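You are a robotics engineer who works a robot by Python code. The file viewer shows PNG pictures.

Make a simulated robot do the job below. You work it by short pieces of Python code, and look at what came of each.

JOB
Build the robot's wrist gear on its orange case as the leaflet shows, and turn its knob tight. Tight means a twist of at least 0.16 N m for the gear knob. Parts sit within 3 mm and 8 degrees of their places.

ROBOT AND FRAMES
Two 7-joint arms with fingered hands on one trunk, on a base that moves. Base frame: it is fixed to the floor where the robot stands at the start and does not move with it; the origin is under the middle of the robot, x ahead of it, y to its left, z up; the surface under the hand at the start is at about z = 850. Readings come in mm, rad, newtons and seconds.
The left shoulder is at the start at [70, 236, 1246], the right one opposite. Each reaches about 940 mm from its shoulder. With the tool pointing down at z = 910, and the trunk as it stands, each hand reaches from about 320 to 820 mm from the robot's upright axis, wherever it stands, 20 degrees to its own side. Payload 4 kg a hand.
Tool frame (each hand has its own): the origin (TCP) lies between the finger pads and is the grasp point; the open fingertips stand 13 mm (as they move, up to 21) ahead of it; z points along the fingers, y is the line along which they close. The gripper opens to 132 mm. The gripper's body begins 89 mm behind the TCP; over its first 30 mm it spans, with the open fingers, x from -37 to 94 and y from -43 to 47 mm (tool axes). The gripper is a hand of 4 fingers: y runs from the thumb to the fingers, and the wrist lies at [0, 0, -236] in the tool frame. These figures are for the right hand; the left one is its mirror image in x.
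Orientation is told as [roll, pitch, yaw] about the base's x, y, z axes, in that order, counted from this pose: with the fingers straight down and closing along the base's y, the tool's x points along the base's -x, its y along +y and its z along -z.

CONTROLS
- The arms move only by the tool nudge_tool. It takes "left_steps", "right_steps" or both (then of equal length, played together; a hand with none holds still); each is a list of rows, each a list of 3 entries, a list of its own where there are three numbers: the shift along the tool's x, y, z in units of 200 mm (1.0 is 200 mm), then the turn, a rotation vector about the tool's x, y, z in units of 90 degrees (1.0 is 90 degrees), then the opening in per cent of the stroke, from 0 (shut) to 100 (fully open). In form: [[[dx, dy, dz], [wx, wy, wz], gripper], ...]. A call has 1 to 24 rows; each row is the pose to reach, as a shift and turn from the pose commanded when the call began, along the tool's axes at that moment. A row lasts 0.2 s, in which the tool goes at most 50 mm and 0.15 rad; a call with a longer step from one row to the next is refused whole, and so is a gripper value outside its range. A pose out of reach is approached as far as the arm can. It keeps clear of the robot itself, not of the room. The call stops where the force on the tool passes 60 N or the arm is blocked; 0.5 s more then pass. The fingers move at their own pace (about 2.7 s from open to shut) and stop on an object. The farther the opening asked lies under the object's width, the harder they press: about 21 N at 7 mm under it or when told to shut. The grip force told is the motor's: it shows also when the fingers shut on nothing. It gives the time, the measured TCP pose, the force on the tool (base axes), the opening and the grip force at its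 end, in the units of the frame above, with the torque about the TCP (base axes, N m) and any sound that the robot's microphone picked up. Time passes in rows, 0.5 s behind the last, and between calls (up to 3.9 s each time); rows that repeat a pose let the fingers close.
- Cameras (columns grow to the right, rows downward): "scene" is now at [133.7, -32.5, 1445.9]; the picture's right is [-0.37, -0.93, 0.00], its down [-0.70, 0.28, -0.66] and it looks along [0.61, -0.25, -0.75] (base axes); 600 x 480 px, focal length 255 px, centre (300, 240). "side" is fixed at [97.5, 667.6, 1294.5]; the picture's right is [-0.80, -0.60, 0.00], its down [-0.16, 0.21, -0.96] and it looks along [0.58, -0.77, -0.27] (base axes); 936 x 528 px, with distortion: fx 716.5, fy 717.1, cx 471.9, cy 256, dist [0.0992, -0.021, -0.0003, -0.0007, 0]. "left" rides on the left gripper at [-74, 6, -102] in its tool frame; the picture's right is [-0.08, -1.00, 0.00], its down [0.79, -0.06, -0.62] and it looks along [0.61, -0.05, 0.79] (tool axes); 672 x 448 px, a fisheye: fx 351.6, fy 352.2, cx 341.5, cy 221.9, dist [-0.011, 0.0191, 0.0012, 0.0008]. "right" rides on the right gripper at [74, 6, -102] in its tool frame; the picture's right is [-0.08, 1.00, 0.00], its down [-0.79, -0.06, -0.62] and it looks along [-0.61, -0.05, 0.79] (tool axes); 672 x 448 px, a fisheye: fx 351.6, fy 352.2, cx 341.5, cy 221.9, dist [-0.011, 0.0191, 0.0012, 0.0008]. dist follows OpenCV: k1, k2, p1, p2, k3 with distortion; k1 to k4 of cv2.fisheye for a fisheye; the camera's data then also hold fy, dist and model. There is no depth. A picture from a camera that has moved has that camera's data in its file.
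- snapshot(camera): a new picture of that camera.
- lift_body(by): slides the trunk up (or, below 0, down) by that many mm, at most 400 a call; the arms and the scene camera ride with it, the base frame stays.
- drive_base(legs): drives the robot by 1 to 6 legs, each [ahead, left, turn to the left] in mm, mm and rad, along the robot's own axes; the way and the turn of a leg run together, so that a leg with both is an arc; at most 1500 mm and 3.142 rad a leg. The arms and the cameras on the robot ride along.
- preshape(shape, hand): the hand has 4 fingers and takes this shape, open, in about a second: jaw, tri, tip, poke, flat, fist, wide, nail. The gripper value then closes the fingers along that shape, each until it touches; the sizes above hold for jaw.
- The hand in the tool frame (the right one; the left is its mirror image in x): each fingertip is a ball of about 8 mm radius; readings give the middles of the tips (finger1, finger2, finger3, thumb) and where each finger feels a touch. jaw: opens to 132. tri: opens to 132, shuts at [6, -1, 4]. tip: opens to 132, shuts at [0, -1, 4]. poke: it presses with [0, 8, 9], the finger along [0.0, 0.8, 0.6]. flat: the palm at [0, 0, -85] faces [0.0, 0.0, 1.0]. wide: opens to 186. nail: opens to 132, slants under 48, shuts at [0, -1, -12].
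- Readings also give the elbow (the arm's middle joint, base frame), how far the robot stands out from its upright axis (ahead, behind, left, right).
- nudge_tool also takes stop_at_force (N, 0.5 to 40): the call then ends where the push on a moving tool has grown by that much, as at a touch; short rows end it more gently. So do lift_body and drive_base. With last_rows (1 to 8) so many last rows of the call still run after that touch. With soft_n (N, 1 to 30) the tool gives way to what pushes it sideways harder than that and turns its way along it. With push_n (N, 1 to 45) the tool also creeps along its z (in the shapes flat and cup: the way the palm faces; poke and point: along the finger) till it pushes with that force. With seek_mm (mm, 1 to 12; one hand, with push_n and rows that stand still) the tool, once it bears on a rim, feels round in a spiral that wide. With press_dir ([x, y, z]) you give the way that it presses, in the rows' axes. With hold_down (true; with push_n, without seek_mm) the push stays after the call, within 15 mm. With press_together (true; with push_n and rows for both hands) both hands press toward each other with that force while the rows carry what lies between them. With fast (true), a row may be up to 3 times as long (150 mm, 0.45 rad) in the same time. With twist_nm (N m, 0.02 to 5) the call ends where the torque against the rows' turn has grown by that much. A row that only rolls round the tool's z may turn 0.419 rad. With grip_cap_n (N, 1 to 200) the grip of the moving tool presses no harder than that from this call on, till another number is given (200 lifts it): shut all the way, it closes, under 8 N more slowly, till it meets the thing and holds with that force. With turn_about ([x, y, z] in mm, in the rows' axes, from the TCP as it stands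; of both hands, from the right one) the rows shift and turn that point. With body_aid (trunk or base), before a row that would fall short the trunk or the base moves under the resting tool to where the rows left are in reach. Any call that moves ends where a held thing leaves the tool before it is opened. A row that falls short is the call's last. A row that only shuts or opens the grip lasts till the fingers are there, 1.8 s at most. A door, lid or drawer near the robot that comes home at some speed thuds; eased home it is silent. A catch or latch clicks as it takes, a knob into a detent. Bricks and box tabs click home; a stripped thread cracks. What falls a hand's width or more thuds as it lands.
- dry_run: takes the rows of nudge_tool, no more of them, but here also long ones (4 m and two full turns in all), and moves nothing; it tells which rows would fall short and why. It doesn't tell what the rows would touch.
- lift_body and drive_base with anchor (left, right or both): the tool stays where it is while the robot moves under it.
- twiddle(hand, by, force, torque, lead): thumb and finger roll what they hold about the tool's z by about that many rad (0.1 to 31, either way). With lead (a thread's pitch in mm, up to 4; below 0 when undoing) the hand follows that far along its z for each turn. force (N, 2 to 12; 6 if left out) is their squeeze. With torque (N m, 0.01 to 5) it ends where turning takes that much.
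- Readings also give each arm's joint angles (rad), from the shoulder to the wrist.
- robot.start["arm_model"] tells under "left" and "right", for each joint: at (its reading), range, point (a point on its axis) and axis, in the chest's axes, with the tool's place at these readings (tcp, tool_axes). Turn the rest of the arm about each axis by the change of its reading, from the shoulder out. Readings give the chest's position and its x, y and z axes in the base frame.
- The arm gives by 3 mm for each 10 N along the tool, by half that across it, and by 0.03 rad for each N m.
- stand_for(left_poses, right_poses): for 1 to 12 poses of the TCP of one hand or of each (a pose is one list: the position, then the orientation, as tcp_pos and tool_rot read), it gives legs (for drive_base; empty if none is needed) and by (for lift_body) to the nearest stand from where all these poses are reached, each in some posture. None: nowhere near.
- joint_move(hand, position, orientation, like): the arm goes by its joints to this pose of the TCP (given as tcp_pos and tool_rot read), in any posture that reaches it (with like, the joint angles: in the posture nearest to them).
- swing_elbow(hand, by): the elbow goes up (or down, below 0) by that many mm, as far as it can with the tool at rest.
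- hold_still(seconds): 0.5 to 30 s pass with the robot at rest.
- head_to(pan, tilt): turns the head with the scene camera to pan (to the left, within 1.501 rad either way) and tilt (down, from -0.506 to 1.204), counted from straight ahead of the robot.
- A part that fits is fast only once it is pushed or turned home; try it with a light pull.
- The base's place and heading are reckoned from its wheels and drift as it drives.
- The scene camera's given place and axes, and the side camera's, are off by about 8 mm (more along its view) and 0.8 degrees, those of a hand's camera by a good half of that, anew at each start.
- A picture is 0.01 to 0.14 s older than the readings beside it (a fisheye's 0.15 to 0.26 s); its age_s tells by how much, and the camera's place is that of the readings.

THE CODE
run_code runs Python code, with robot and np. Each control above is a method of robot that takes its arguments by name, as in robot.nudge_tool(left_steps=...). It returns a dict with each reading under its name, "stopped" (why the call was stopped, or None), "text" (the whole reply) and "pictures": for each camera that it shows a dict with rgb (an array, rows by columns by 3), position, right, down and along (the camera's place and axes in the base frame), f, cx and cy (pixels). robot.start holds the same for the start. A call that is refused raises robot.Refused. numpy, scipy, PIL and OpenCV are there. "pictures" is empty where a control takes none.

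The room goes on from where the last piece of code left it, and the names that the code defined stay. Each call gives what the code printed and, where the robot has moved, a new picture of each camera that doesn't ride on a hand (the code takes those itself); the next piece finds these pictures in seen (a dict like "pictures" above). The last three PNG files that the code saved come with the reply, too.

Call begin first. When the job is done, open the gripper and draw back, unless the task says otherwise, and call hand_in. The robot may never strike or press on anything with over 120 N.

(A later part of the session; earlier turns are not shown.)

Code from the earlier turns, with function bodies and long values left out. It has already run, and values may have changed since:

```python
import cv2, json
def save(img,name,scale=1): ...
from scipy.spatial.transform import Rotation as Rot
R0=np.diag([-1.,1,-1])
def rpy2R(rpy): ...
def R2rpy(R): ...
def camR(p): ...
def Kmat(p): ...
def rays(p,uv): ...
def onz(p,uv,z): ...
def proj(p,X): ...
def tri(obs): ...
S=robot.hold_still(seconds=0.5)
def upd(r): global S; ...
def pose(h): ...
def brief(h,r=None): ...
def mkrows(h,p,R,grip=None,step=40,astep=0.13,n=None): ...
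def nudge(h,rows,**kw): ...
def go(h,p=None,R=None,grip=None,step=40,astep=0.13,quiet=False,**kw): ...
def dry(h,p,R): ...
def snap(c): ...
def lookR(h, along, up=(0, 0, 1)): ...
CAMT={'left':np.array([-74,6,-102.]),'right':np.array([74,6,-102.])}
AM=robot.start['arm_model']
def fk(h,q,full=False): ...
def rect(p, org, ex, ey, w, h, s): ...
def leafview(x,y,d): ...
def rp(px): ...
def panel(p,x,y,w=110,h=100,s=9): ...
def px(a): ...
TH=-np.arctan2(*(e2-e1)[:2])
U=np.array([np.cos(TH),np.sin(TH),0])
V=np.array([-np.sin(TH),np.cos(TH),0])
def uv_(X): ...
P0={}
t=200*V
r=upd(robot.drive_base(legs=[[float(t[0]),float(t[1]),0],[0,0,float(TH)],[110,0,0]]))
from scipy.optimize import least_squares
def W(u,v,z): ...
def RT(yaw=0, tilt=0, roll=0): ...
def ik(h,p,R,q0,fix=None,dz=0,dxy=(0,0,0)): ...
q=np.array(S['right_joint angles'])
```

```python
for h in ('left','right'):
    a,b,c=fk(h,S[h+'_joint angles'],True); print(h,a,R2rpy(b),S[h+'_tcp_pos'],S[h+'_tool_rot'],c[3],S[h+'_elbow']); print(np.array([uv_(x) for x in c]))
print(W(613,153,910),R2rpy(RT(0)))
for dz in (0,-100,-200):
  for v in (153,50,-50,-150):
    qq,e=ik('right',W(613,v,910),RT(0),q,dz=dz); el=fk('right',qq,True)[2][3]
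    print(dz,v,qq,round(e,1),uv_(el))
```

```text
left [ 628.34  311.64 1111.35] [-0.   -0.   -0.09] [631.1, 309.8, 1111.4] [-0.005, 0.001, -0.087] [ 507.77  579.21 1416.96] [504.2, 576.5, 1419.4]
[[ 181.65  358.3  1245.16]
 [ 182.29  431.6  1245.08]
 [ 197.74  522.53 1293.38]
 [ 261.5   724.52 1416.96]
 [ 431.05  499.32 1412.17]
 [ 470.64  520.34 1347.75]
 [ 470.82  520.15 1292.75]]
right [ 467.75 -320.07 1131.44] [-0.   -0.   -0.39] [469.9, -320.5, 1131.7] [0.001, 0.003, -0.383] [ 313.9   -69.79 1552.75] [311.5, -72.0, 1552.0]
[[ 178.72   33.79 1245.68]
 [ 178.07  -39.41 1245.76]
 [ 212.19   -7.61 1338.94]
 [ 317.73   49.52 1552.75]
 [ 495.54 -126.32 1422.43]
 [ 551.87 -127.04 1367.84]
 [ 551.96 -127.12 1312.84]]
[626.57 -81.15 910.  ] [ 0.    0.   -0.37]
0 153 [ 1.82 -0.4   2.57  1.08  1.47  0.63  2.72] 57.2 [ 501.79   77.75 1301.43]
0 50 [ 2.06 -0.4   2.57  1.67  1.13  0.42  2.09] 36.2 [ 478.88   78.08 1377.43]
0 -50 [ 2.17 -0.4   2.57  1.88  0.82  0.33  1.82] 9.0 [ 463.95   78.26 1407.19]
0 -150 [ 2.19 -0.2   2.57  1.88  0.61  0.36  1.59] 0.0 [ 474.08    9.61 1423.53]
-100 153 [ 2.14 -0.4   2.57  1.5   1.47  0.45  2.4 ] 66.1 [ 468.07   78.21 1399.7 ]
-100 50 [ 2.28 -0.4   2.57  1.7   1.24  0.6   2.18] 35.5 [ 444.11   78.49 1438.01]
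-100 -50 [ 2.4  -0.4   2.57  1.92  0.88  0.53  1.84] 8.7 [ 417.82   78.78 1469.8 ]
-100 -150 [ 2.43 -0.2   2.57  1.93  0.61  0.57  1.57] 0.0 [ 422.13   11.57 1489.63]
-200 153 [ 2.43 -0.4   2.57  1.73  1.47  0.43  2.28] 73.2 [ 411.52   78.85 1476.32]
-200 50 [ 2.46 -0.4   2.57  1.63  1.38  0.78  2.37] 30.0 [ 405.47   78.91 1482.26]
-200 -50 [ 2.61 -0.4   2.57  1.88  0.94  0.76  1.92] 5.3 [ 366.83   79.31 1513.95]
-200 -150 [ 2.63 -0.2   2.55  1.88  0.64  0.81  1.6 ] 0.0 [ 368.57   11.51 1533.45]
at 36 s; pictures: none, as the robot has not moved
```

```python
def fkb(h,q,base):
    m=AM[h]; Rr=np.eye(3); t=np.zeros(3); pts=[]
    for i in range(7):
        a=np.array(m['axis'][i]);a=a/np.linalg.norm(a);p=np.array(m['point'][i])
        pts.append(Rr@p+t); Ri=Rot.from_rotvec(a*(q[i]-m['at'][i])).as_matrix()
        t=Rr@(p-Ri@p)+t; Rr=Rr@Ri
    C=Rot.from_euler('z',TH+np.radians(base[2])).as_matrix(); c=W(base[0],base[1],base[3])+C@[5,0,0]
    return C@(Rr@np.array(m['tcp'])+t)+c, C@Rr@np.array(m['tool_axes']).T, np.array([C@x+c for x in pts])
def ikb(h,p,R,q0,base):
    rg=np.array(AM[h]['range']); q0=np.clip(q0,rg[:,0]+1e-3,rg[:,1]-1e-3); mid=rg.mean(1); hw=(rg[:,1]-rg[:,0])/2
    def f(q):
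        P,Rr,_=fkb(h,q,base); mg=np.maximum(0,0.35-(hw-abs(q-mid)))
        return np.r_[(P-p)/100,Rot.from_matrix(Rr@R.T).as_rotvec(),(q-q0)*1e-4,mg*0.01]
    s=least_squares(f,q0,bounds=(rg[:,0],rg[:,1]),max_nfev=100); return s.x,np.linalg.norm(s.fun[:6])*100
T={k:uv_(P0[k])[:2] for k in ['case','r1','r2','r3','r4','r5','copper','brass','beige','black','flange','knob']}
q=np.array(S['right_joint angles'])
for base in [(150,330,30,1200),(150,330,40,1200)]:
    print(base)
    for k,t in T.items():
        qq,e=ikb('right',W(t[0],t[1],865),RT(10,15 if k in('r5',) else 0),q,base); el=fkb('right',qq,base)[2][3]
        print('  ',k,qq,round(e,1),uv_(el))
```

```text
(150, 330, 30, 1200)
   case [ 2.2  -0.16  2.3   2.43  0.73  0.02  1.45] 0.0 [ 564.88  337.23 1388.34]
   r1 [1.59 0.03 1.75 2.51 1.47 0.16 0.95] 32.2 [ 649.75  298.58 1201.98]
   r2 [2.03 0.18 1.95 2.23 0.94 0.1  1.14] 0.0 [ 638.85  237.14 1341.62]
   r3 [2.03 0.94 2.2  0.89 0.82 0.8  1.42] 0.0 [ 625.91   -8.46 1266.06]
   r4 [1.83 0.96 2.52 0.59 0.8  0.99 1.59] 0.0 [ 636.4    -0.48 1224.99]
   r5 [1.88 0.13 2.22 1.31 0.86 0.23 1.97] 0.0 [ 649.84  265.93 1288.9 ]
   copper [ 2.06 -0.4   2.44  1.73  0.86  0.35  2.24] 0.0 [ 529.75  413.32 1335.35]
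   brass [1.77 0.03 2.24 0.9  1.14 0.56 2.5 ] 0.0 [ 643.64  303.63 1250.43]
   beige [1.65 0.13 2.57 0.45 1.08 0.92 2.72] 0.2 [ 656.69  280.89 1203.86]
   black [2.15 0.49 2.2  1.55 0.65 0.52 1.36] 0.0 [ 643.67  127.8  1346.64]
   flange [2.35 0.91 1.85 1.4  0.69 0.59 0.98] 0.0 [ 597.09  -20.02 1329.07]
   knob [1.93 0.47 1.72 2.38 1.12 0.   0.67] 0.0 [ 662.3   141.76 1300.64]
(150, 330, 40, 1200)
   case [ 1.94 -0.05  1.95  2.5   1.06 -0.04  1.3 ] 0.0 [ 613.36  398.66 1318.2 ]
   r1 [1.59 0.46 1.74 2.51 1.47 0.16 0.7 ] 32.7 [ 700.31  246.34 1201.66]
   r2 [1.96 0.41 1.77 2.24 1.07 0.07 1.03] 0.0 [ 681.21  250.66 1311.8 ]
   r3 [2.38 1.14 1.95 0.96 0.64 0.85 1.2 ] 0.0 [ 635.22    3.28 1279.55]
   r4 [2.04 1.14 2.27 0.69 0.78 0.95 1.49] 0.0 [ 655.13   21.79 1238.92]
   r5 [2.01 0.35 2.22 1.45 0.75 0.24 1.78] 0.0 [ 673.59  276.2  1318.16]
   copper [ 2.07 -0.26  2.33  1.88  0.85  0.29  2.13] 0.0 [ 549.31  446.86 1345.19]
   brass [1.86 0.15 2.22 1.19 1.02 0.52 2.28] 0.0 [ 657.16  350.32 1281.72]
   beige [1.76 0.12 2.24 0.86 1.14 0.58 2.61] 0.0 [ 657.85  362.56 1247.78]
   black [2.26 0.68 2.01 1.59 0.64 0.5  1.27] 0.0 [ 665.17  141.34 1351.06]
   flange [2.44 1.1  1.51 1.3  0.91 0.53 1.06] 0.0 [ 625.71   -0.25 1301.08]
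   knob [2.02 0.76 1.57 2.34 1.12 0.02 0.56] 0.0 [ 682.33  126.9  1300.21]
at 36 s; pictures: none, as the robot has not moved
```

```python
def basepose():
    x,y,a=S['robot x, y, heading']; return uv_(np.array([x,y,0]))[:2], np.degrees(a-TH)
def leg_to(u,v,hd=None):
    x,y,a=S['robot x, y, heading']; d=W(u,v,0)[:2]-[x,y]
    l=[[float(d[0]*np.cos(a)+d[1]*np.sin(a)),float(-d[0]*np.sin(a)+d[1]*np.cos(a)),0.]]
    if hd is not None: l.append([0.,0.,float(TH+np.radians(hd)-a)])
    return l
r=upd(robot.drive_base(legs=leg_to(125,400,25)))
print(r['stopped'],basepose(),uv_(pose('right')[0]),uv_(pose('left')[0]))
upd(robot.head_to(pan=-0.8,tilt=0.85))
dry('right',W(613,153,1040),RT(10))
```

```text
None (array([124.46, 397.27]), np.float64(26.321473353935772)) [ 667.95  308.62 1129.6 ] [ 304.88  851.81 1111.6 ]
every row is in reach
right fingertips at the last pose, as now bent (base frame): [[619.0, -5.0, 1034.0], [642.0, -9.0, 1034.0], [664.0, -14.0, 1034.0], [612.0, -155.0, 1035.0]]
at 41 s; pictures: scene, side
```

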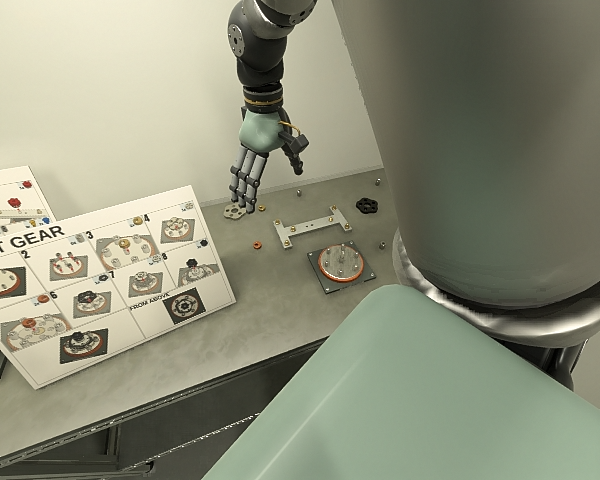

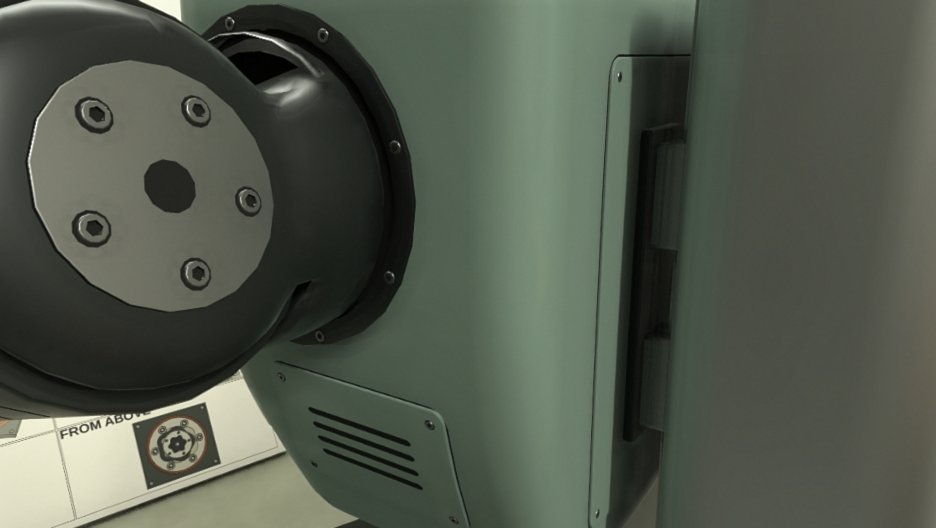

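```python
def goT(u,v,z,yaw=0,tilt=0,roll=0,**kw):
    r=go('right',W(u,v,z),RT(yaw,tilt,roll),quiet=True,**kw); st(); return r
def st(h='right'):
    p,R=pose(h); e=np.degrees(Rot.from_matrix(Rot.from_euler('z',-TH).as_matrix()@R@R0.T).as_euler('xyz'))
    F=np.array(S[h+'_contact_force'])
    print('t',S['clock'],'uvz',uv_(p),'yaw,tilt,roll',np.array([e[2],-e[1],e[0]]),'F',uv_(F),'M',S[h+'_moment'],'w',S[h+'_width'],'gf',S[h+'_gripper_force'],'stop:',S['stopped'])
    ex=[l for l in S['text'].split('\n') if not l.startswith(('clock','left_','right_','trunk tr','robot x','stands','chest','head pan','right joints allow','left joints allow')) or 'touch' in l]
    if ex: print('   ',ex)
PICS=[]
def shot(h='right',wait=0.5):
    if wait: upd(robot.hold_still(seconds=wait))
    p=snap(h); p=dict(p); p['tp'],p['tR']=pose(h); p['h']=h; p['tips']=S[h+'_fingertips']; PICS.append(p); p['id']=len(PICS)-1; return p
goT(600,153,1040,0)
goT(575,153,960,0)
p=shot(); save(p['rgb'],'a.png',2)
print(S['right_joint angles'],uv_(np.array(S['right_elbow'])))
print(p['tR'].T@(p['position']-p['tp']),p['tR'].T@camR(p))
```

```text
t 42.6 uvz [ 601.67  154.31 1037.8 ] yaw,tilt,roll [ 0.14  0.17 -0.17] F [ 1.19  0.25 -0.6 ] M [-0.02, 0.0, 0.05] w 131.9 gf 0.1 stop: None
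t 43.7 uvz [576.15 151.19 961.4 ] yaw,tilt,roll [-0.09 -0.34  0.29] F [0.11 0.26 0.5 ] M [0.02, -0.02, -0.01] w 131.9 gf 0.1 stop: None
[2.459, -0.03, 2.243, 2.454, 0.55, 0.208, 1.388] [ 507.72  305.56 1502.5 ]
[  74.31    6.74 -100.42] [[-0.08 -0.78 -0.62]
 [ 1.   -0.06 -0.05]
 [ 0.   -0.62  0.79]]
at 44 s; pictures: scene, side, a.png
```

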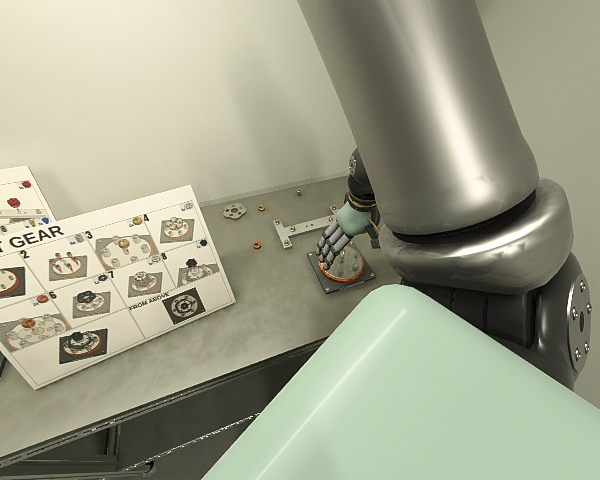

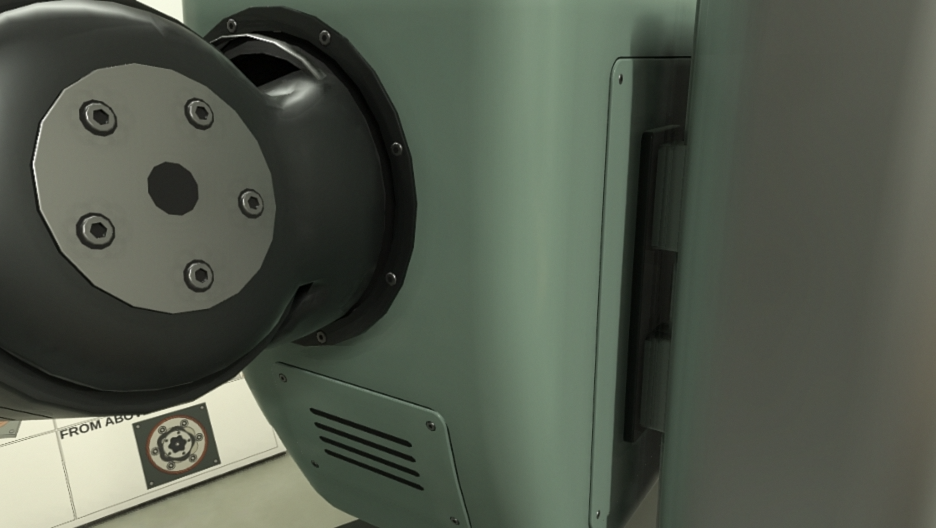

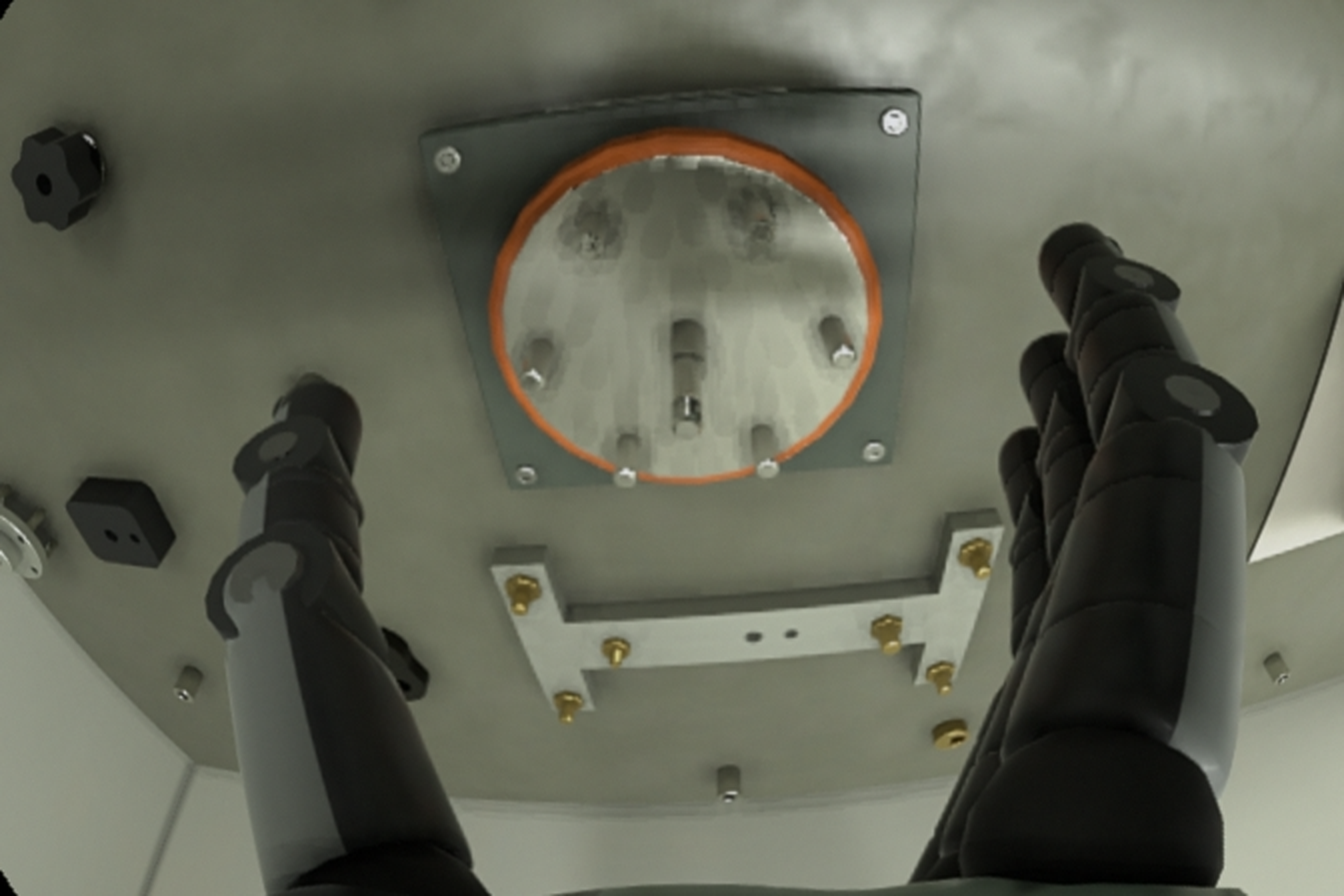

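```python
CAL=[PICS[-1]]
def viewpose(tgt,dist,yaw,tilt,roll=0,off=(0,0)):
    R=RT(yaw,tilt,roll); a=R@np.array([-0.61,-0.05,0.79]); a/=np.linalg.norm(a)
    pc=np.array(tgt)-a*dist+R@np.array([off[0],off[1],0]); return pc-R@CAMT['right'],R
C0=W(613,153,872)
for yaw,tilt,dist,off in [(0,-20,230,(0,0)),(45,-10,250,(-30,0)),(90,0,260,(-50,0)),(135,-10,250,(-30,0)),(180,0,260,(-50,0)),(90,-25,220,(0,0)),(30,12,300,(-70,0)),(-40,-10,250,(-30,0))]:
    p_,R_=viewpose(C0,dist,yaw,tilt,0,off); print(uv_(p_))
    if p_[2]<965: p_[2]=965
    go('right',p_,R_,quiet=True); st()
    p=shot(); CAL.append(p)
    print('   ',p['tR'].T@(p['position']-p['tp']),np.degrees(Rot.from_matrix((p['tR'].T@camR(p))@(CAL[0]['tR'].T@camR(CAL[0])).T).as_rotvec()))
save(np.vstack([np.hstack([c['rgb'] for c in CAL[i*3:i*3+3]]) for i in range(3)]),'a.png',0.8)
```

```text
[577.91 158.51 969.71]
t 45.8 uvz [578.37 160.86 967.9 ] yaw,tilt,roll [ -0.09 -19.82  -0.52] F [-0.28 -0.65 -0.1 ] M [-0.01, 0.01, 0.01] w 131.9 gf 0.0 stop: None
    [  74.23    5.02 -101.45] [-0.21  0.13 -0.03]
[586.3  135.5  974.61]
t 48.1 uvz [584.87 134.41 975.3 ] yaw,tilt,roll [45.11 -9.91  0.23] F [-0.46  0.89  0.3 ] M [-0.01, -0.07, 0.02] w 131.9 gf 0.0 stop: None
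    [  74.11    4.4  -102.66] [-0.15 -0.02  0.06]
[605.99 118.3  975.53]
t 51.0 uvz [606.04 119.29 976.3 ] yaw,tilt,roll [89.75 -0.17  0.23] F [-0.74  0.25  0.5 ] M [-0.03, 0.01, -0.02] w 131.9 gf 0.0 stop: None
    [  75.07    5.81 -101.45] [-0.18 -0.06 -0.11]
[630.5  126.3  974.61]
t 53.3 uvz [629.34 125.63 974.8 ] yaw,tilt,roll [135.47  -9.85  -0.29] F [-0.26 -0.43 -0.1 ] M [-0.01, -0.03, -0.02] w 131.9 gf 0.2 stop: None
    [  73.89    4.86 -102.95] [-0.19  0.02  0.05]
[647.7  145.99 975.53]
t 55.6 uvz [648.96 145.99 977.  ] yaw,tilt,roll [-179.9    -0.23    0.  ] F [ 0.74  0.29 -0.5 ] M [-0.03, 0.04, 0.0] w 131.9 gf 0.0 stop: None
    [  74.31    5.85 -100.95] [-0.17  0.09 -0.02]
[607.99 128.75 962.65]
t 59.6 uvz [607.77 128.88 964.9 ] yaw,tilt,roll [ 89.86 -25.21   0.  ] F [0.19 0.61 0.4 ] M [-0.05, -0.03, 0.03] w 131.9 gf 0.1 stop: None
    [  73.02    5.83 -102.  ] [-0.24 -0.01 -0.08]
[551.02 127.62 996.07]
t 62.5 uvz [569.47 127.95 985.  ] yaw,tilt,roll [49.18  0.29 -4.24] F [-0.19 -0.07  0.1 ] M [-0.03, -0.01, 0.01] w 131.9 gf 0.0 stop: None
    ['right hand out of reach, approached as far as the arm can: row 8 (row 8: joint 4 at its end (1 is at the shoulder); short by 9.0 mm and 0.157 rad)']
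    [  72.85    6.1  -102.75] [-0.21  0.05  0.01]
[593.24 178.08 974.61]
t 66.0 uvz [594.56 177.94 976.4 ] yaw,tilt,roll [-39.97  -9.97  -0.23] F [-0.51  0.77 -0.4 ] M [-0.01, -0.01, 0.04] w 131.9 gf 0.0 stop: None
    [  73.98    5.31 -101.03] [-0.06 -0.07 -0.09]
at 66 s; pictures: scene, side, a.png
```

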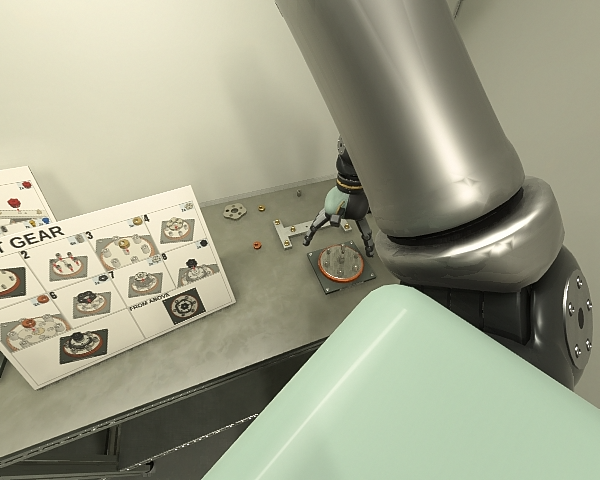

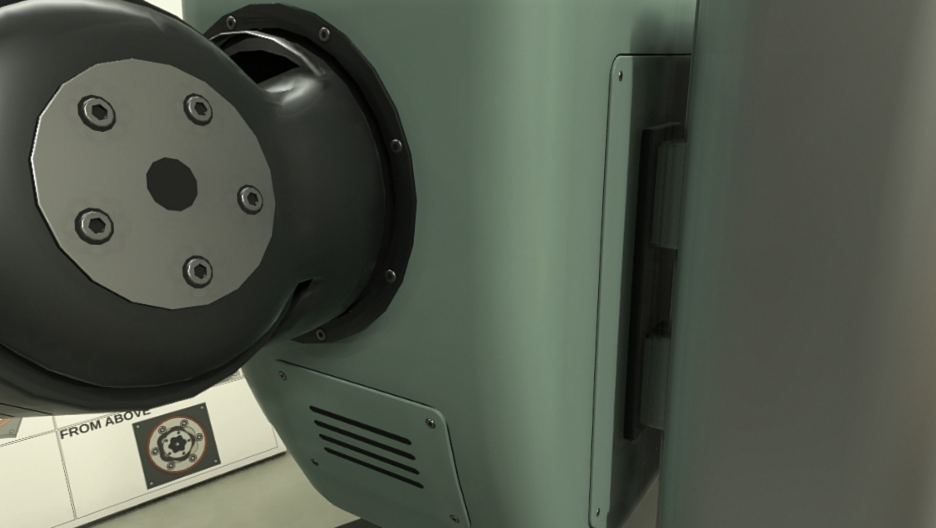

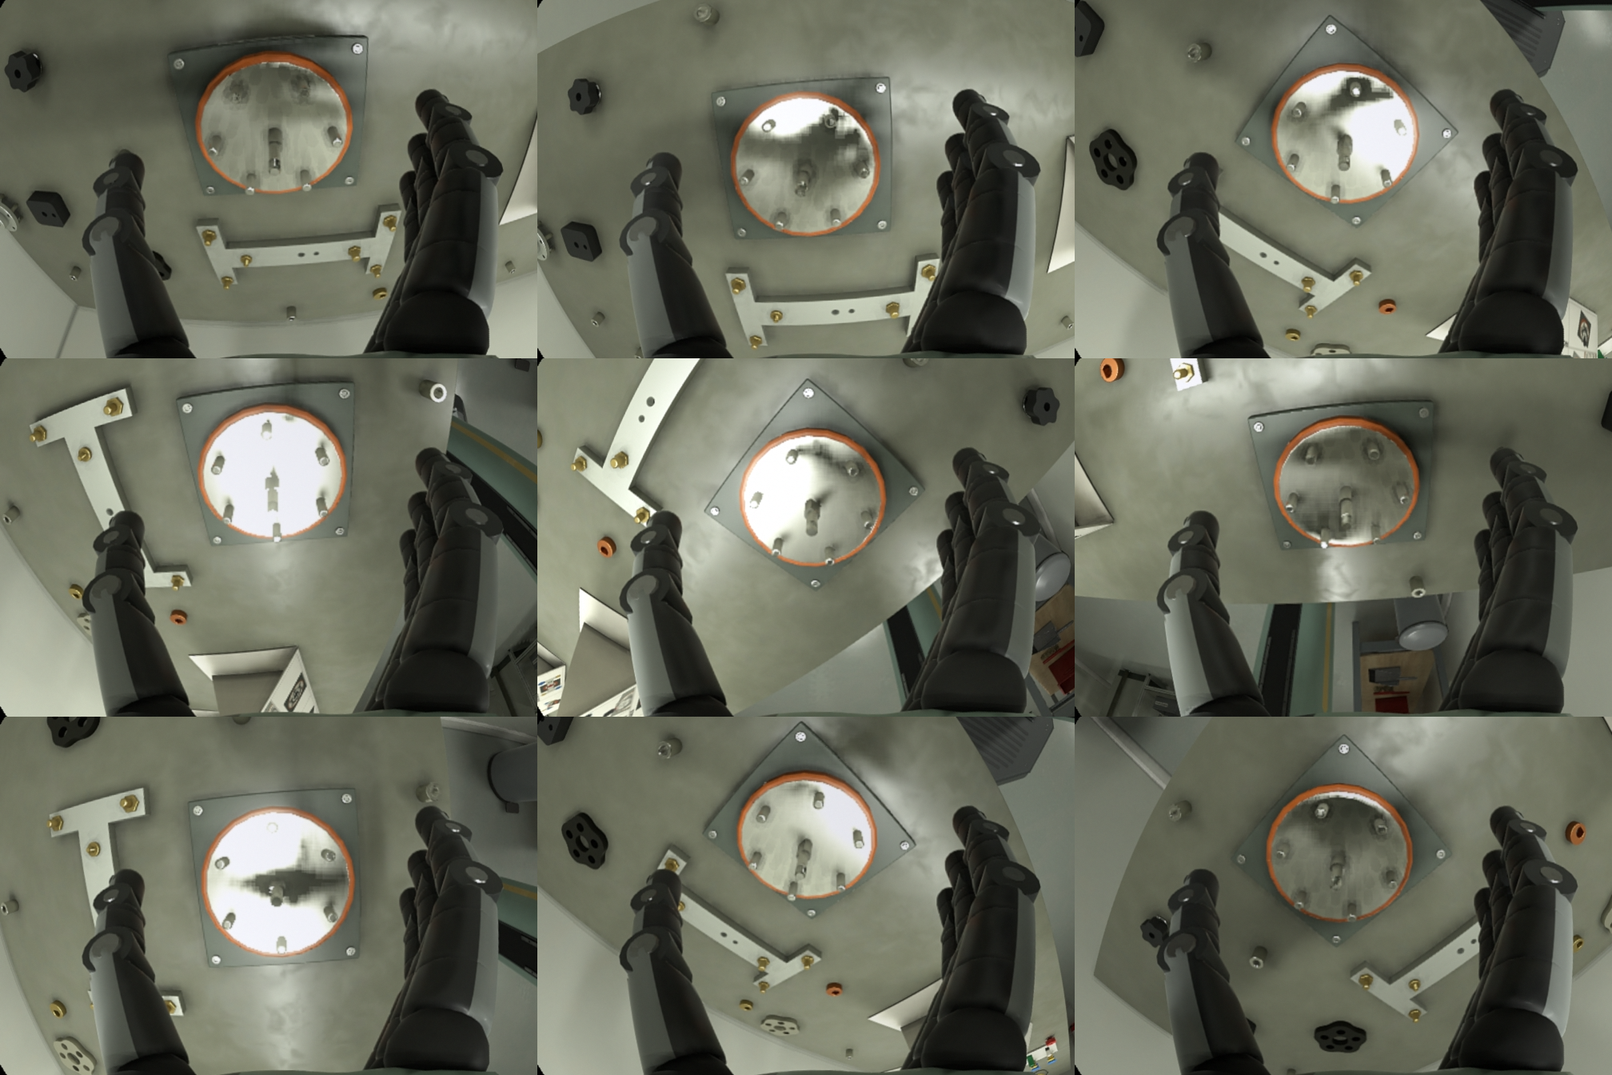

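```python
from scipy import ndimage as ndi
p=CAL[0]
SCR=np.array([onz(p,(a/2-0.25,b/2-0.25),861) for a,b in [(447,160),(894,121),(874,451),(525,475)]]); print([uv_(x) for x in SCR])
def find_screw(p,X,win=14,s=4):
    im=rect(p,X,-V,-U,2*win,2*win,s).astype(float).mean(2)
    yy,xx=np.mgrid[-6*s:6*s+1,-6*s:6*s+1]/s; rr=np.hypot(xx,yy)
    k=(rr<=3.4)/np.sum(rr<=3.4)-((rr>4.2)&(rr<6))/np.sum((rr>4.2)&(rr<6))
    # clip bright highlights
    med=np.percentile(im,30); imc=np.clip(im,0,med+55)
    c=cv2.filter2D(imc,-1,k,borderType=cv2.BORDER_REPLICATE)
    i,j=np.unravel_index(np.argmax(c),c.shape)
    bg=np.median(imc[(np.hypot(*(np.mgrid[:im.shape[0],:im.shape[1]]-np.array([i,j])[:,None,None]))/s>4.3)&(np.hypot(*(np.mgrid[:im.shape[0],:im.shape[1]]-np.array([i,j])[:,None,None]))/s<6)])
    Y,Xx=np.mgrid[:im.shape[0],:im.shape[1]]
    mk=(im>bg+18)&(np.hypot(Y-i,Xx-j)/s<4.8); mk=ndi.binary_fill_holes(ndi.binary_closing(mk,iterations=2))
    if mk.sum()>0.5*np.pi*(3*s)**2:
        hull=cv2.convexHull(np.c_[Xx[mk],Y[mk]].astype(np.int32)); M=cv2.moments(hull); j2,i2=M['m10']/M['m00'],M['m01']/M['m00']
    else: i2,j2=i,j
    Q=X-V*((j2+0.5)/s-win)-U*((i2+0.5)/s-win)
    return proj(p,Q)[0],c.max(),Q
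OBS=[];tiles=[]
for ci,p in enumerate(CAL):
    row=[]
    for k in range(4):
        uv,sc_,Q=find_screw(p,SCR[k]); OBS.append((ci,k,uv))
        t=rect(p,Q,-V,-U,16,16,7).copy(); cv2.circle(t,(56,56),25,(255,0,0),1); row.append(t)
    tiles.append(np.vstack(row))
save(np.hstack(tiles),'a.png')
def cam_from_data(p,x):
    q=dict(p); C=camR(p); C2=C@Rot.from_rotvec(x[3:6]).as_matrix()
    q['position']=np.array(p['position'])+C@x[:3]; q['right'],q['down'],q['along']=C2.T; return q
Cn=np.array([[-0.08,1,0],[-0.79,-0.06,-0.62],[-0.61,-0.05,0.79]]).T
Cn=Rot.from_matrix(np.mean([c['tR'].T@camR(c) for c in CAL],0)).as_matrix()
def cam_from_tcp(p,x):
    q=dict(p); C=p['tR']@Cn; q['position']=p['tp']+p['tR']@CAMT['right']; q['right'],q['down'],q['along']=C.T; return cam_from_data(q,x)
for fn in (cam_from_data,cam_from_tcp):
    def f(x):
        Xs=x[6:].reshape(4,3); return np.concatenate([proj(fn(CAL[ci],x),Xs[k])[0]-uv for ci,k,uv in OBS])
    s=least_squares(f,np.r_[np.zeros(6),SCR.ravel()],loss='soft_l1',x_scale=np.r_[1,1,1,.005,.005,.005,np.ones(12)])
    print(fn.__name__,s.x[:3],np.degrees(s.x[3:6]),'rms',np.sqrt(np.mean(s.fun**2))); print(np.array([uv_(x) for x in s.x[6:].reshape(4,3)])); print(s.fun.reshape(-1,8))
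```

```text
[array([545.39,  83.48, 861.  ]), array([544.56, 215.01, 861.  ]), array([666.19, 215.81, 861.  ]), array([667.12,  83.66, 861.  ])]
cam_from_data [-0.21  1.02 -4.41] [0.18 0.08 0.36] rms 0.655438169059375
[[544.42  80.77 855.25]
 [544.64 218.99 855.55]
 [672.14 218.86 855.47]
 [672.14  80.86 855.1 ]]
[[-0.29 -0.02  0.03 -0.03  0.19  0.13 -0.08  0.35]
 [-0.    0.34 -0.27  0.49 -0.27  0.31  0.05  0.14]
 [ 1.07  1.38  0.54  0.74  1.21  0.96  1.52  1.27]
 [-0.01  0.84 -0.3   0.86 -0.07  0.75  0.08  0.39]
 [ 0.51 -1.79  1.23 -0.82  1.32 -1.1   0.87 -0.98]
 [ 0.11  0.28 -0.6   0.42 -0.75 -0.09 -0.4  -0.17]
 [-0.51  0.09 -0.39 -0.29 -0.28 -0.52 -0.2  -0.12]
 [ 0.05 -1.3  -0.23 -1.03  0.05 -0.37 -0.11 -0.54]
 [-0.35 -0.17 -0.16 -0.56 -0.63 -0.23 -0.86 -0.25]]
cam_from_tcp [ 1.26  0.62 -4.31] [-0.14 -0.47  0.96] rms 0.7760333999450316
[[544.27  82.28 858.41]
 [546.37 219.16 858.27]
 [672.48 217.2  859.03]
 [670.46  80.73 858.83]]
[[ 0.47 -0.14  0.26 -0.22  0.4  -0.53  0.54 -0.19]
 [-0.38 -0.99 -0.31 -0.7  -0.58 -0.45 -0.38 -1.42]
 [-1.17  1.71 -0.85  1.76 -0.64  2.03 -0.66  2.07]
 [ 0.27 -0.22 -0.   -0.18  0.2   0.33 -0.03 -0.05]
 [ 0.42 -0.7   0.2  -0.36 -0.04 -0.35  0.09 -0.6 ]
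 [ 0.37 -0.95 -0.06 -1.28 -0.39 -0.66  0.15 -0.42]
 [ 1.25  0.62  0.56  0.35  0.89 -0.28  1.16  0.24]
 [ 0.56  0.84  0.26  1.05  0.43  1.22  0.2   1.53]
 [-0.52  0.35 -0.93  0.06 -1.2   0.26 -1.3  -0.1 ]]
at 66 s; pictures: a.png
```

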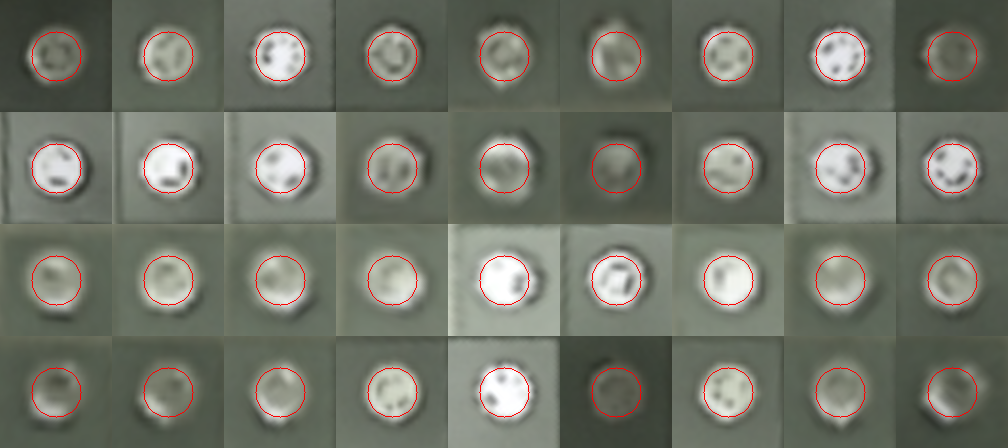

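```python
CT0=np.array([74.,6,-102])
def tool_avg(p):
    # mean of the two independent readings of the tool pose
    C=Rot.from_matrix(camR(p)).as_matrix(); R2=C@Cn.T; R=Rot.from_matrix((R2*1.3+p['tR']*0.7)/2).as_matrix()
    t2=np.array(p['position'])-R@CT0
    return (t2+p['tp'])/2,R
def mkcam(p,t,R,x):
    q=dict(p); C=R@Cn; q['position']=t+R@CT0+C@x[:3]; q['right'],q['down'],q['along']=(C@Rot.from_rotvec(x[3:6]).as_matrix()).T; q['t']=t;q['R']=R; return q
TA=[tool_avg(p) for p in CAL]
def scr_model(c,a,w=69,d=64):
    ca,sa=np.cos(a),np.sin(a); u=U*ca+V*sa; v=V*ca-U*sa
    return np.array([c+su*d*u+sv*w*v for su,sv in [(-1,-1),(-1,1),(1,1),(1,-1)]])
def f(x):
    Xs=scr_model(x[6:9],x[9],x[10],x[11]); res=[]
    cams=[mkcam(CAL[i],TA[i][0]+x[12+6*i:15+6*i],Rot.from_rotvec(x[15+6*i:18+6*i]).as_matrix()@TA[i][1],x[:6]) for i in range(len(CAL))]
    res=[(proj(cams[ci],Xs[k])[0]-uv)/0.3 for ci,k,uv in OBS]
    d=x[12:].reshape(-1,6); res.append((d/np.r_[.45,.45,.45,.0015,.0015,.0015]).ravel()); res.append(x[:6]/np.r_[4,4,4,.008,.008,.008])
    return np.concatenate(res)
x0=np.r_[np.zeros(6),SCR.mean(0),0,69,64,np.zeros(6*len(CAL))]
s=least_squares(f,x0,x_scale='jac'); cov=np.linalg.inv(s.jac.T@s.jac); sd_=np.sqrt(np.diag(cov))
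print(s.x[:3],np.degrees(s.x[3:6]),uv_(s.x[6:9]),np.degrees(s.x[9]),s.x[10:12]); print(sd_[:3],np.degrees(sd_[3:6]),sd_[6:12]); print(np.sqrt(np.mean(s.fun[:72]**2))*0.3, np.std(s.x[12:].reshape(-1,6),0)*[1,1,1,57,57,57])
XC=s.x[:6].copy(); CASE=dict(c=s.x[6:9].copy(),a=s.x[9])
CAMS=[mkcam(CAL[i],TA[i][0]+s.x[12+6*i:15+6*i],Rot.from_rotvec(s.x[15+6*i:18+6*i]).as_matrix()@TA[i][1],XC) for i in range(len(CAL))]
# side elevation of the shaft from several views
c=CASE['c']; tiles=[]
for i in (0,3,5,8,2):
    cm=CAMS[i]; d=c-cm['position']; d[2]=0; d/=np.linalg.norm(d); ex=np.cross(d,[0,0,1])
    t=rect(cm,[c[0],c[1],900],ex,[0,0,-1],30,80,10).copy()
    for z in range(860,941,10): y=int((940-z)*10); cv2.line(t,(0,y),(20,y),(255,0,0),1); cv2.putText(t,str(z),(22,y+4),0,0.45,(255,0,0))
    cv2.line(t,(150,0),(150,800),(0,0,255),1); tiles.append(t)
save(np.hstack(tiles),'a.png')
save(np.hstack([rect(CAMS[i],[c[0],c[1],868],-V,-U,170,160,4.5) for i in (0,5)]),'b.png')
```

```text
[-0.18  0.86 -0.84] [-0.02  0.04  0.15] [608.4  149.91 858.98] 0.12830523683580936 [67.24 62.14]
[0.65 0.68 2.33] [0.09 0.18 0.28] [0.19 0.19 1.6  0.01 0.89 0.82]
0.13187337001404692 [0.34 0.29 0.11 0.02 0.03 0.04]
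at 66 s; pictures: a.png, b.png
```

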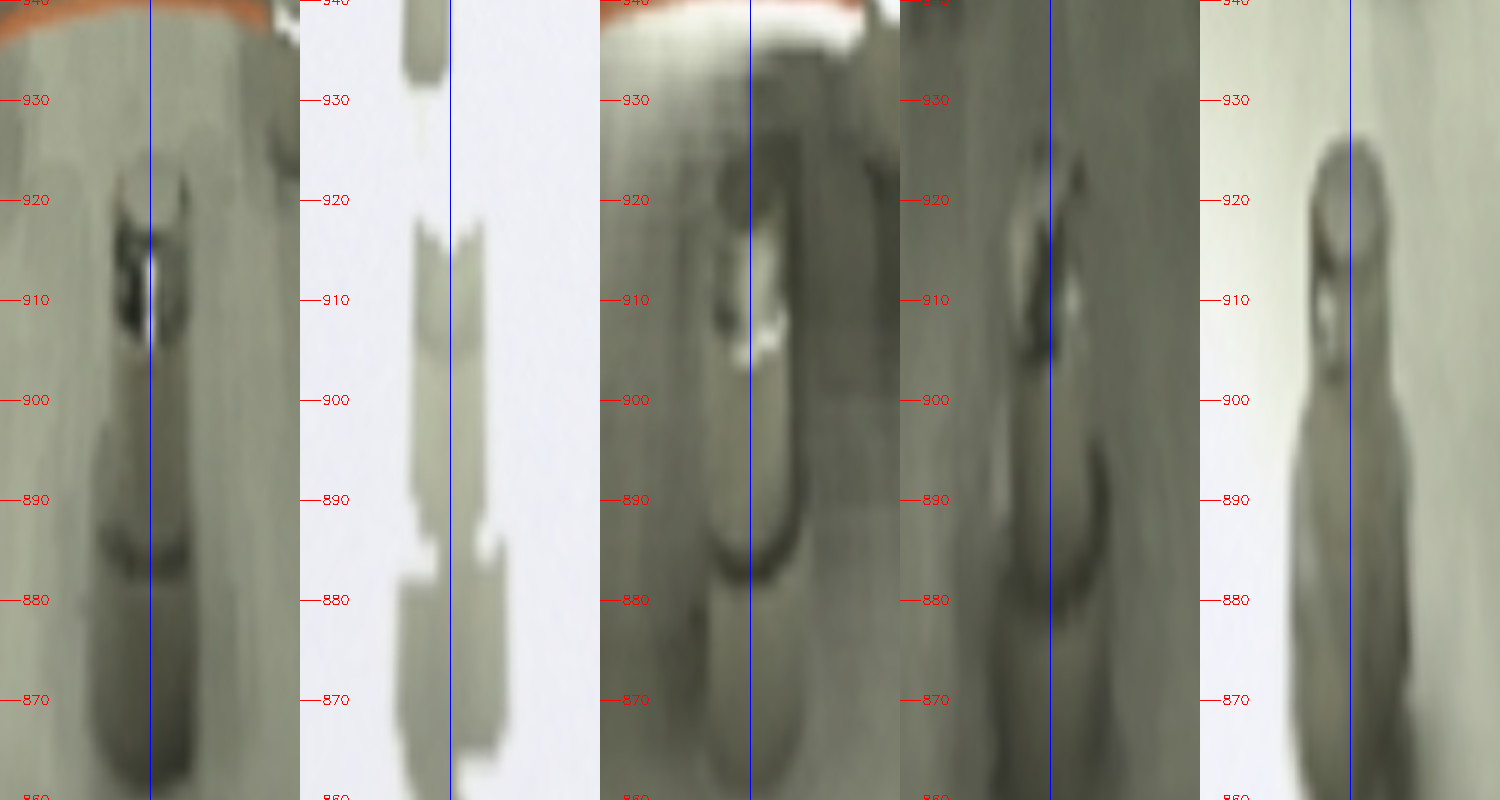

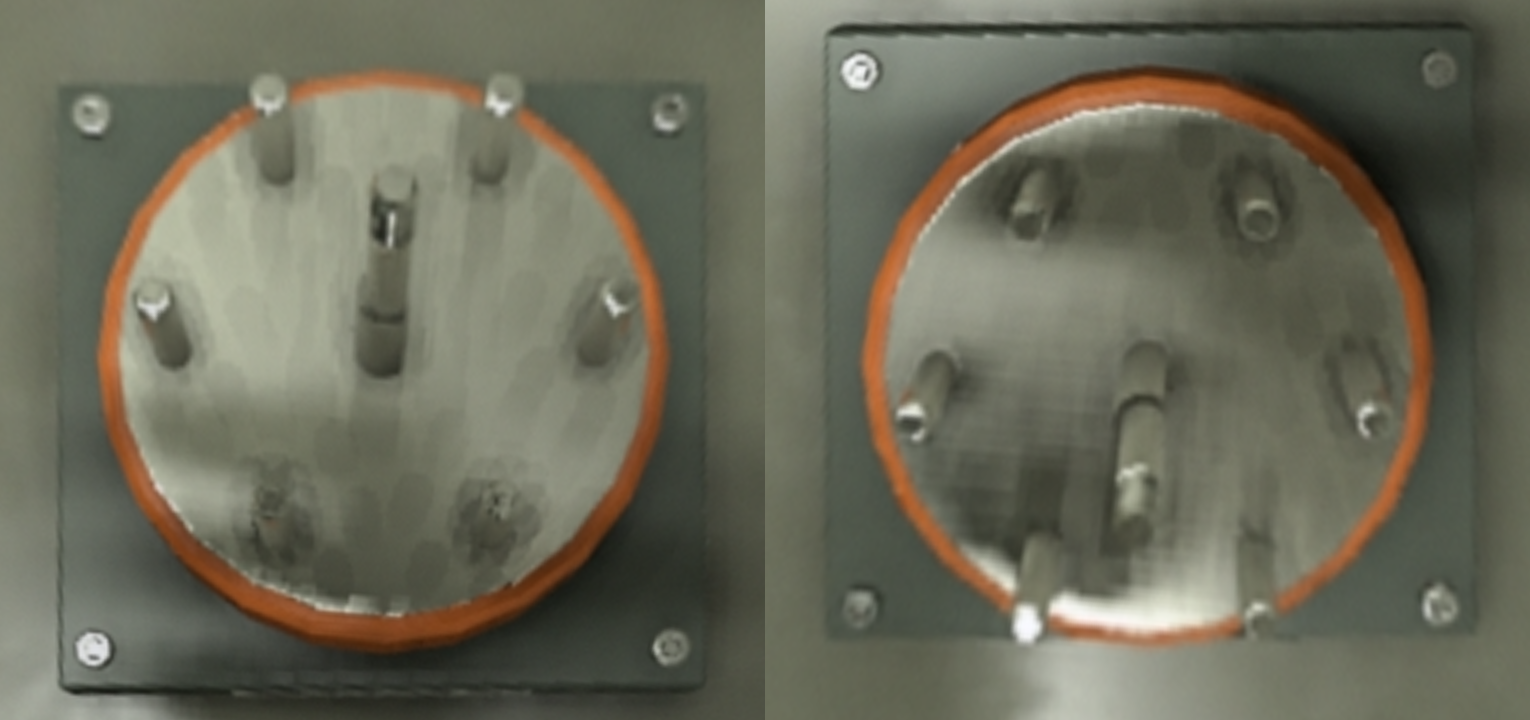

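```python
for u,v,z,yaw,tilt in [(620,153,955,0,-25),(560,153,1060,0,-25),(640,100,1040,0,-35),(640,220,1040,0,-35),(610,40,1000,90,-10),(610,175,1000,90,-25),(610,140,950,90,-5)]:
    goT(u,v,z,yaw,tilt); CAL.append(shot())
save(np.vstack([np.hstack([c['rgb'] for c in CAL[i:i+3]]) for i in (9,13)]),'a.png',0.7)
```

```text
t 68.0 uvz [620.05 153.99 954.3 ] yaw,tilt,roll [ -0.21 -25.04   0.11] F [ 0.7  -0.15  0.  ] M [0.01, 0.05, -0.01] w 131.9 gf 0.0 stop: None
t 70.0 uvz [ 557.69  153.62 1058.9 ] yaw,tilt,roll [  0.19 -24.98   0.29] F [ 0.48 -0.13 -0.3 ] M [0.01, 0.02, 0.02] w 131.9 gf 0.1 stop: None
t 71.7 uvz [ 644.17  100.93 1041.4 ] yaw,tilt,roll [  0.48 -34.95   0.34] F [0.04 0.45 0.1 ] M [-0.01, 0.01, 0.01] w 131.9 gf 0.1 stop: None
t 73.3 uvz [ 640.55  218.19 1039.4 ] yaw,tilt,roll [ -0.32 -35.12  -0.52] F [-0.8  -0.42 -0.5 ] M [0.0, 0.02, 0.04] w 131.9 gf 0.1 stop: None
t 76.9 uvz [609.13  41.24 998.9 ] yaw,tilt,roll [ 90.03 -10.03  -0.23] F [ 0.4   0.91 -0.5 ] M [0.01, 0.0, -0.02] w 131.9 gf 0.1 stop: None
t 79.8 uvz [610.92 152.35 999.2 ] yaw,tilt,roll [ 89.98 -22.46   0.11] F [-0.15 -0.17 -0.3 ] M [0.01, 0.01, 0.0] w 131.9 gf 0.0 stop: None
    ["right hand out of reach, approached as far as the arm can: row 4 (row 4: the arm would meet the robot's body; short by 22.0 mm and 0.035 rad)"]
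t 81.3 uvz [610.25 138.98 951.1 ] yaw,tilt,roll [90.03 -5.33  0.06] F [ 0.15  0.17 -0.4 ] M [-0.02, 0.02, 0.01] w 131.9 gf 0.1 stop: None
at 82 s; pictures: scene, side, a.png
```

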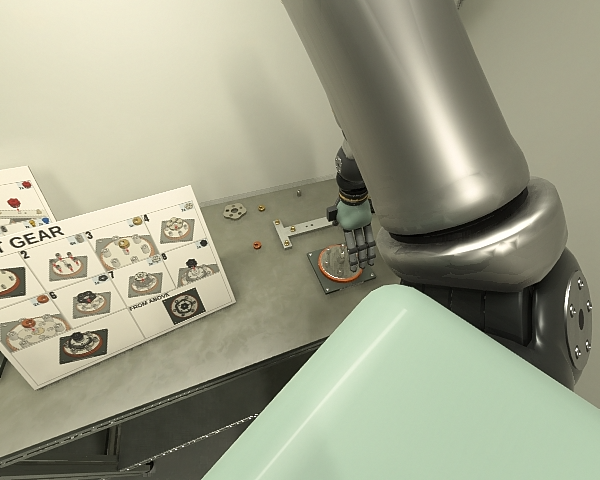

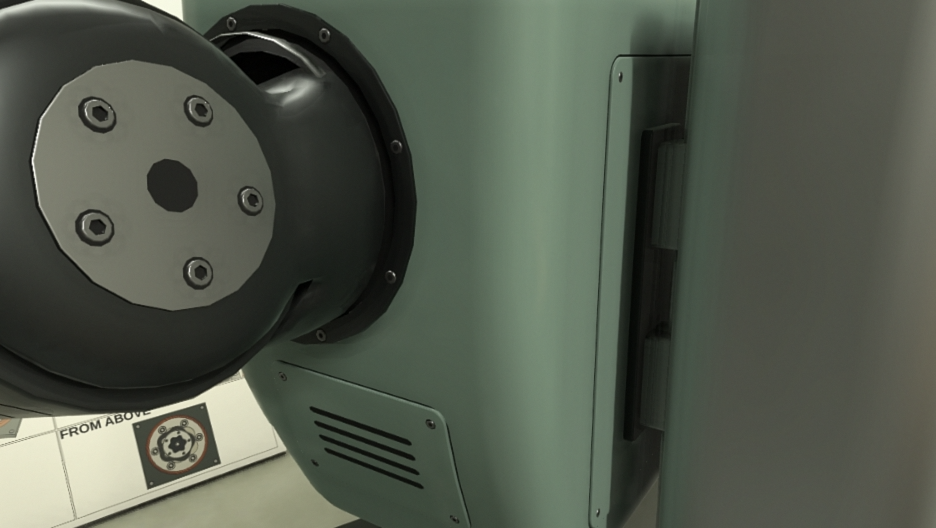

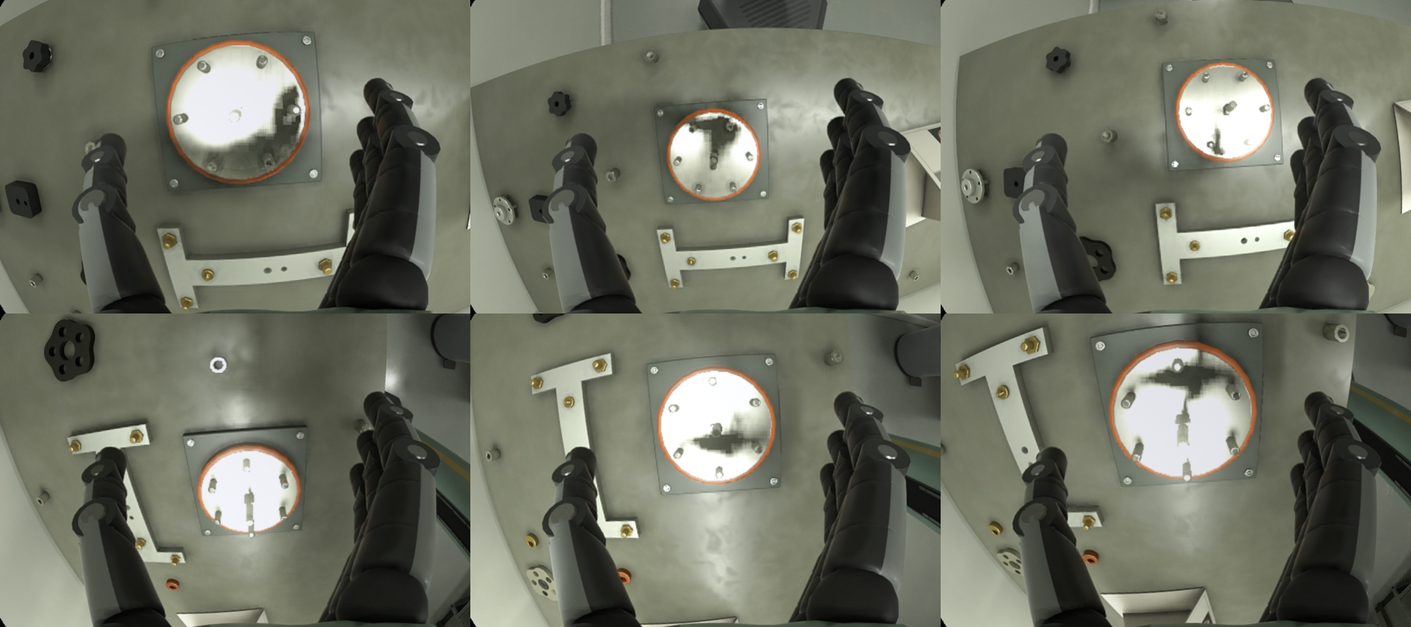

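```python
def cam(p):
    t,R=tool_avg(p); return mkcam(p,t,R,XC)
SCR=scr_model(CASE['c'],CASE['a'],67.2,62.1)
OBS=[];tiles=[]
for ci,p in enumerate(CAL):
    row=[]; cm=cam(p)
    for k in range(4):
        uv,sc_,Q=find_screw(cm,SCR[k],win=10)
        t=rect(cm,Q,-V,-U,16,16,6).copy()
        if sc_>12 and np.linalg.norm(Q-SCR[k])<3: OBS.append((ci,k,uv)); cv2.circle(t,(48,48),22,(255,0,0),1)
        row.append(t)
    tiles.append(np.vstack(row))
save(np.hstack(tiles),'a.png')
TA=[tool_avg(p) for p in CAL]
x0=np.r_[np.zeros(6),SCR.mean(0),0,67,62,np.zeros(6*len(CAL))]
s=least_squares(f,x0,x_scale='jac'); cov=np.linalg.inv(s.jac.T@s.jac); sd_=np.sqrt(np.diag(cov))
print(s.x[:3],np.degrees(s.x[3:6]),uv_(s.x[6:9]),np.degrees(s.x[9]),s.x[10:12]); print(sd_[:3],np.degrees(sd_[3:6]),sd_[6:12]); print(np.sqrt(np.mean(s.fun[:2*len(OBS)]**2))*0.3, np.std(s.x[12:].reshape(-1,6),0)*[1,1,1,57,57,57])
XC=s.x[:6].copy(); CASE=dict(c=s.x[6:9].copy(),a=s.x[9]); SW,SD=s.x[10:12]
CAMS=[mkcam(CAL[i],TA[i][0]+s.x[12+6*i:15+6*i],Rot.from_rotvec(s.x[15+6*i:18+6*i]).as_matrix()@TA[i][1],XC) for i in range(len(CAL))]
# multi-view median of horizontal slices
c=CASE['c']
def mv(z,cams,w=130,s=5,cc=None):
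    cc=c if cc is None else cc
    return np.array([rect(cm,[cc[0],cc[1],z],-V,-U,w,w,s) for cm in cams]).astype(float)
save(np.hstack([np.mean(mv(z,CAMS),0).astype(np.uint8) for z in (870,888)]),'b.png')
```

```text
[-0.23  1.41  2.51] [0.02 0.01 0.21] [608.37 150.15 861.15] 0.07132791130643777 [65.81 60.8 ]
[0.4  0.47 0.88] [0.07 0.09 0.16] [0.16 0.16 0.69 0.   0.21 0.2 ]
0.14562706809358597 [0.32 0.35 0.22 0.02 0.04 0.03]
at 82 s; pictures: a.png, b.png
```

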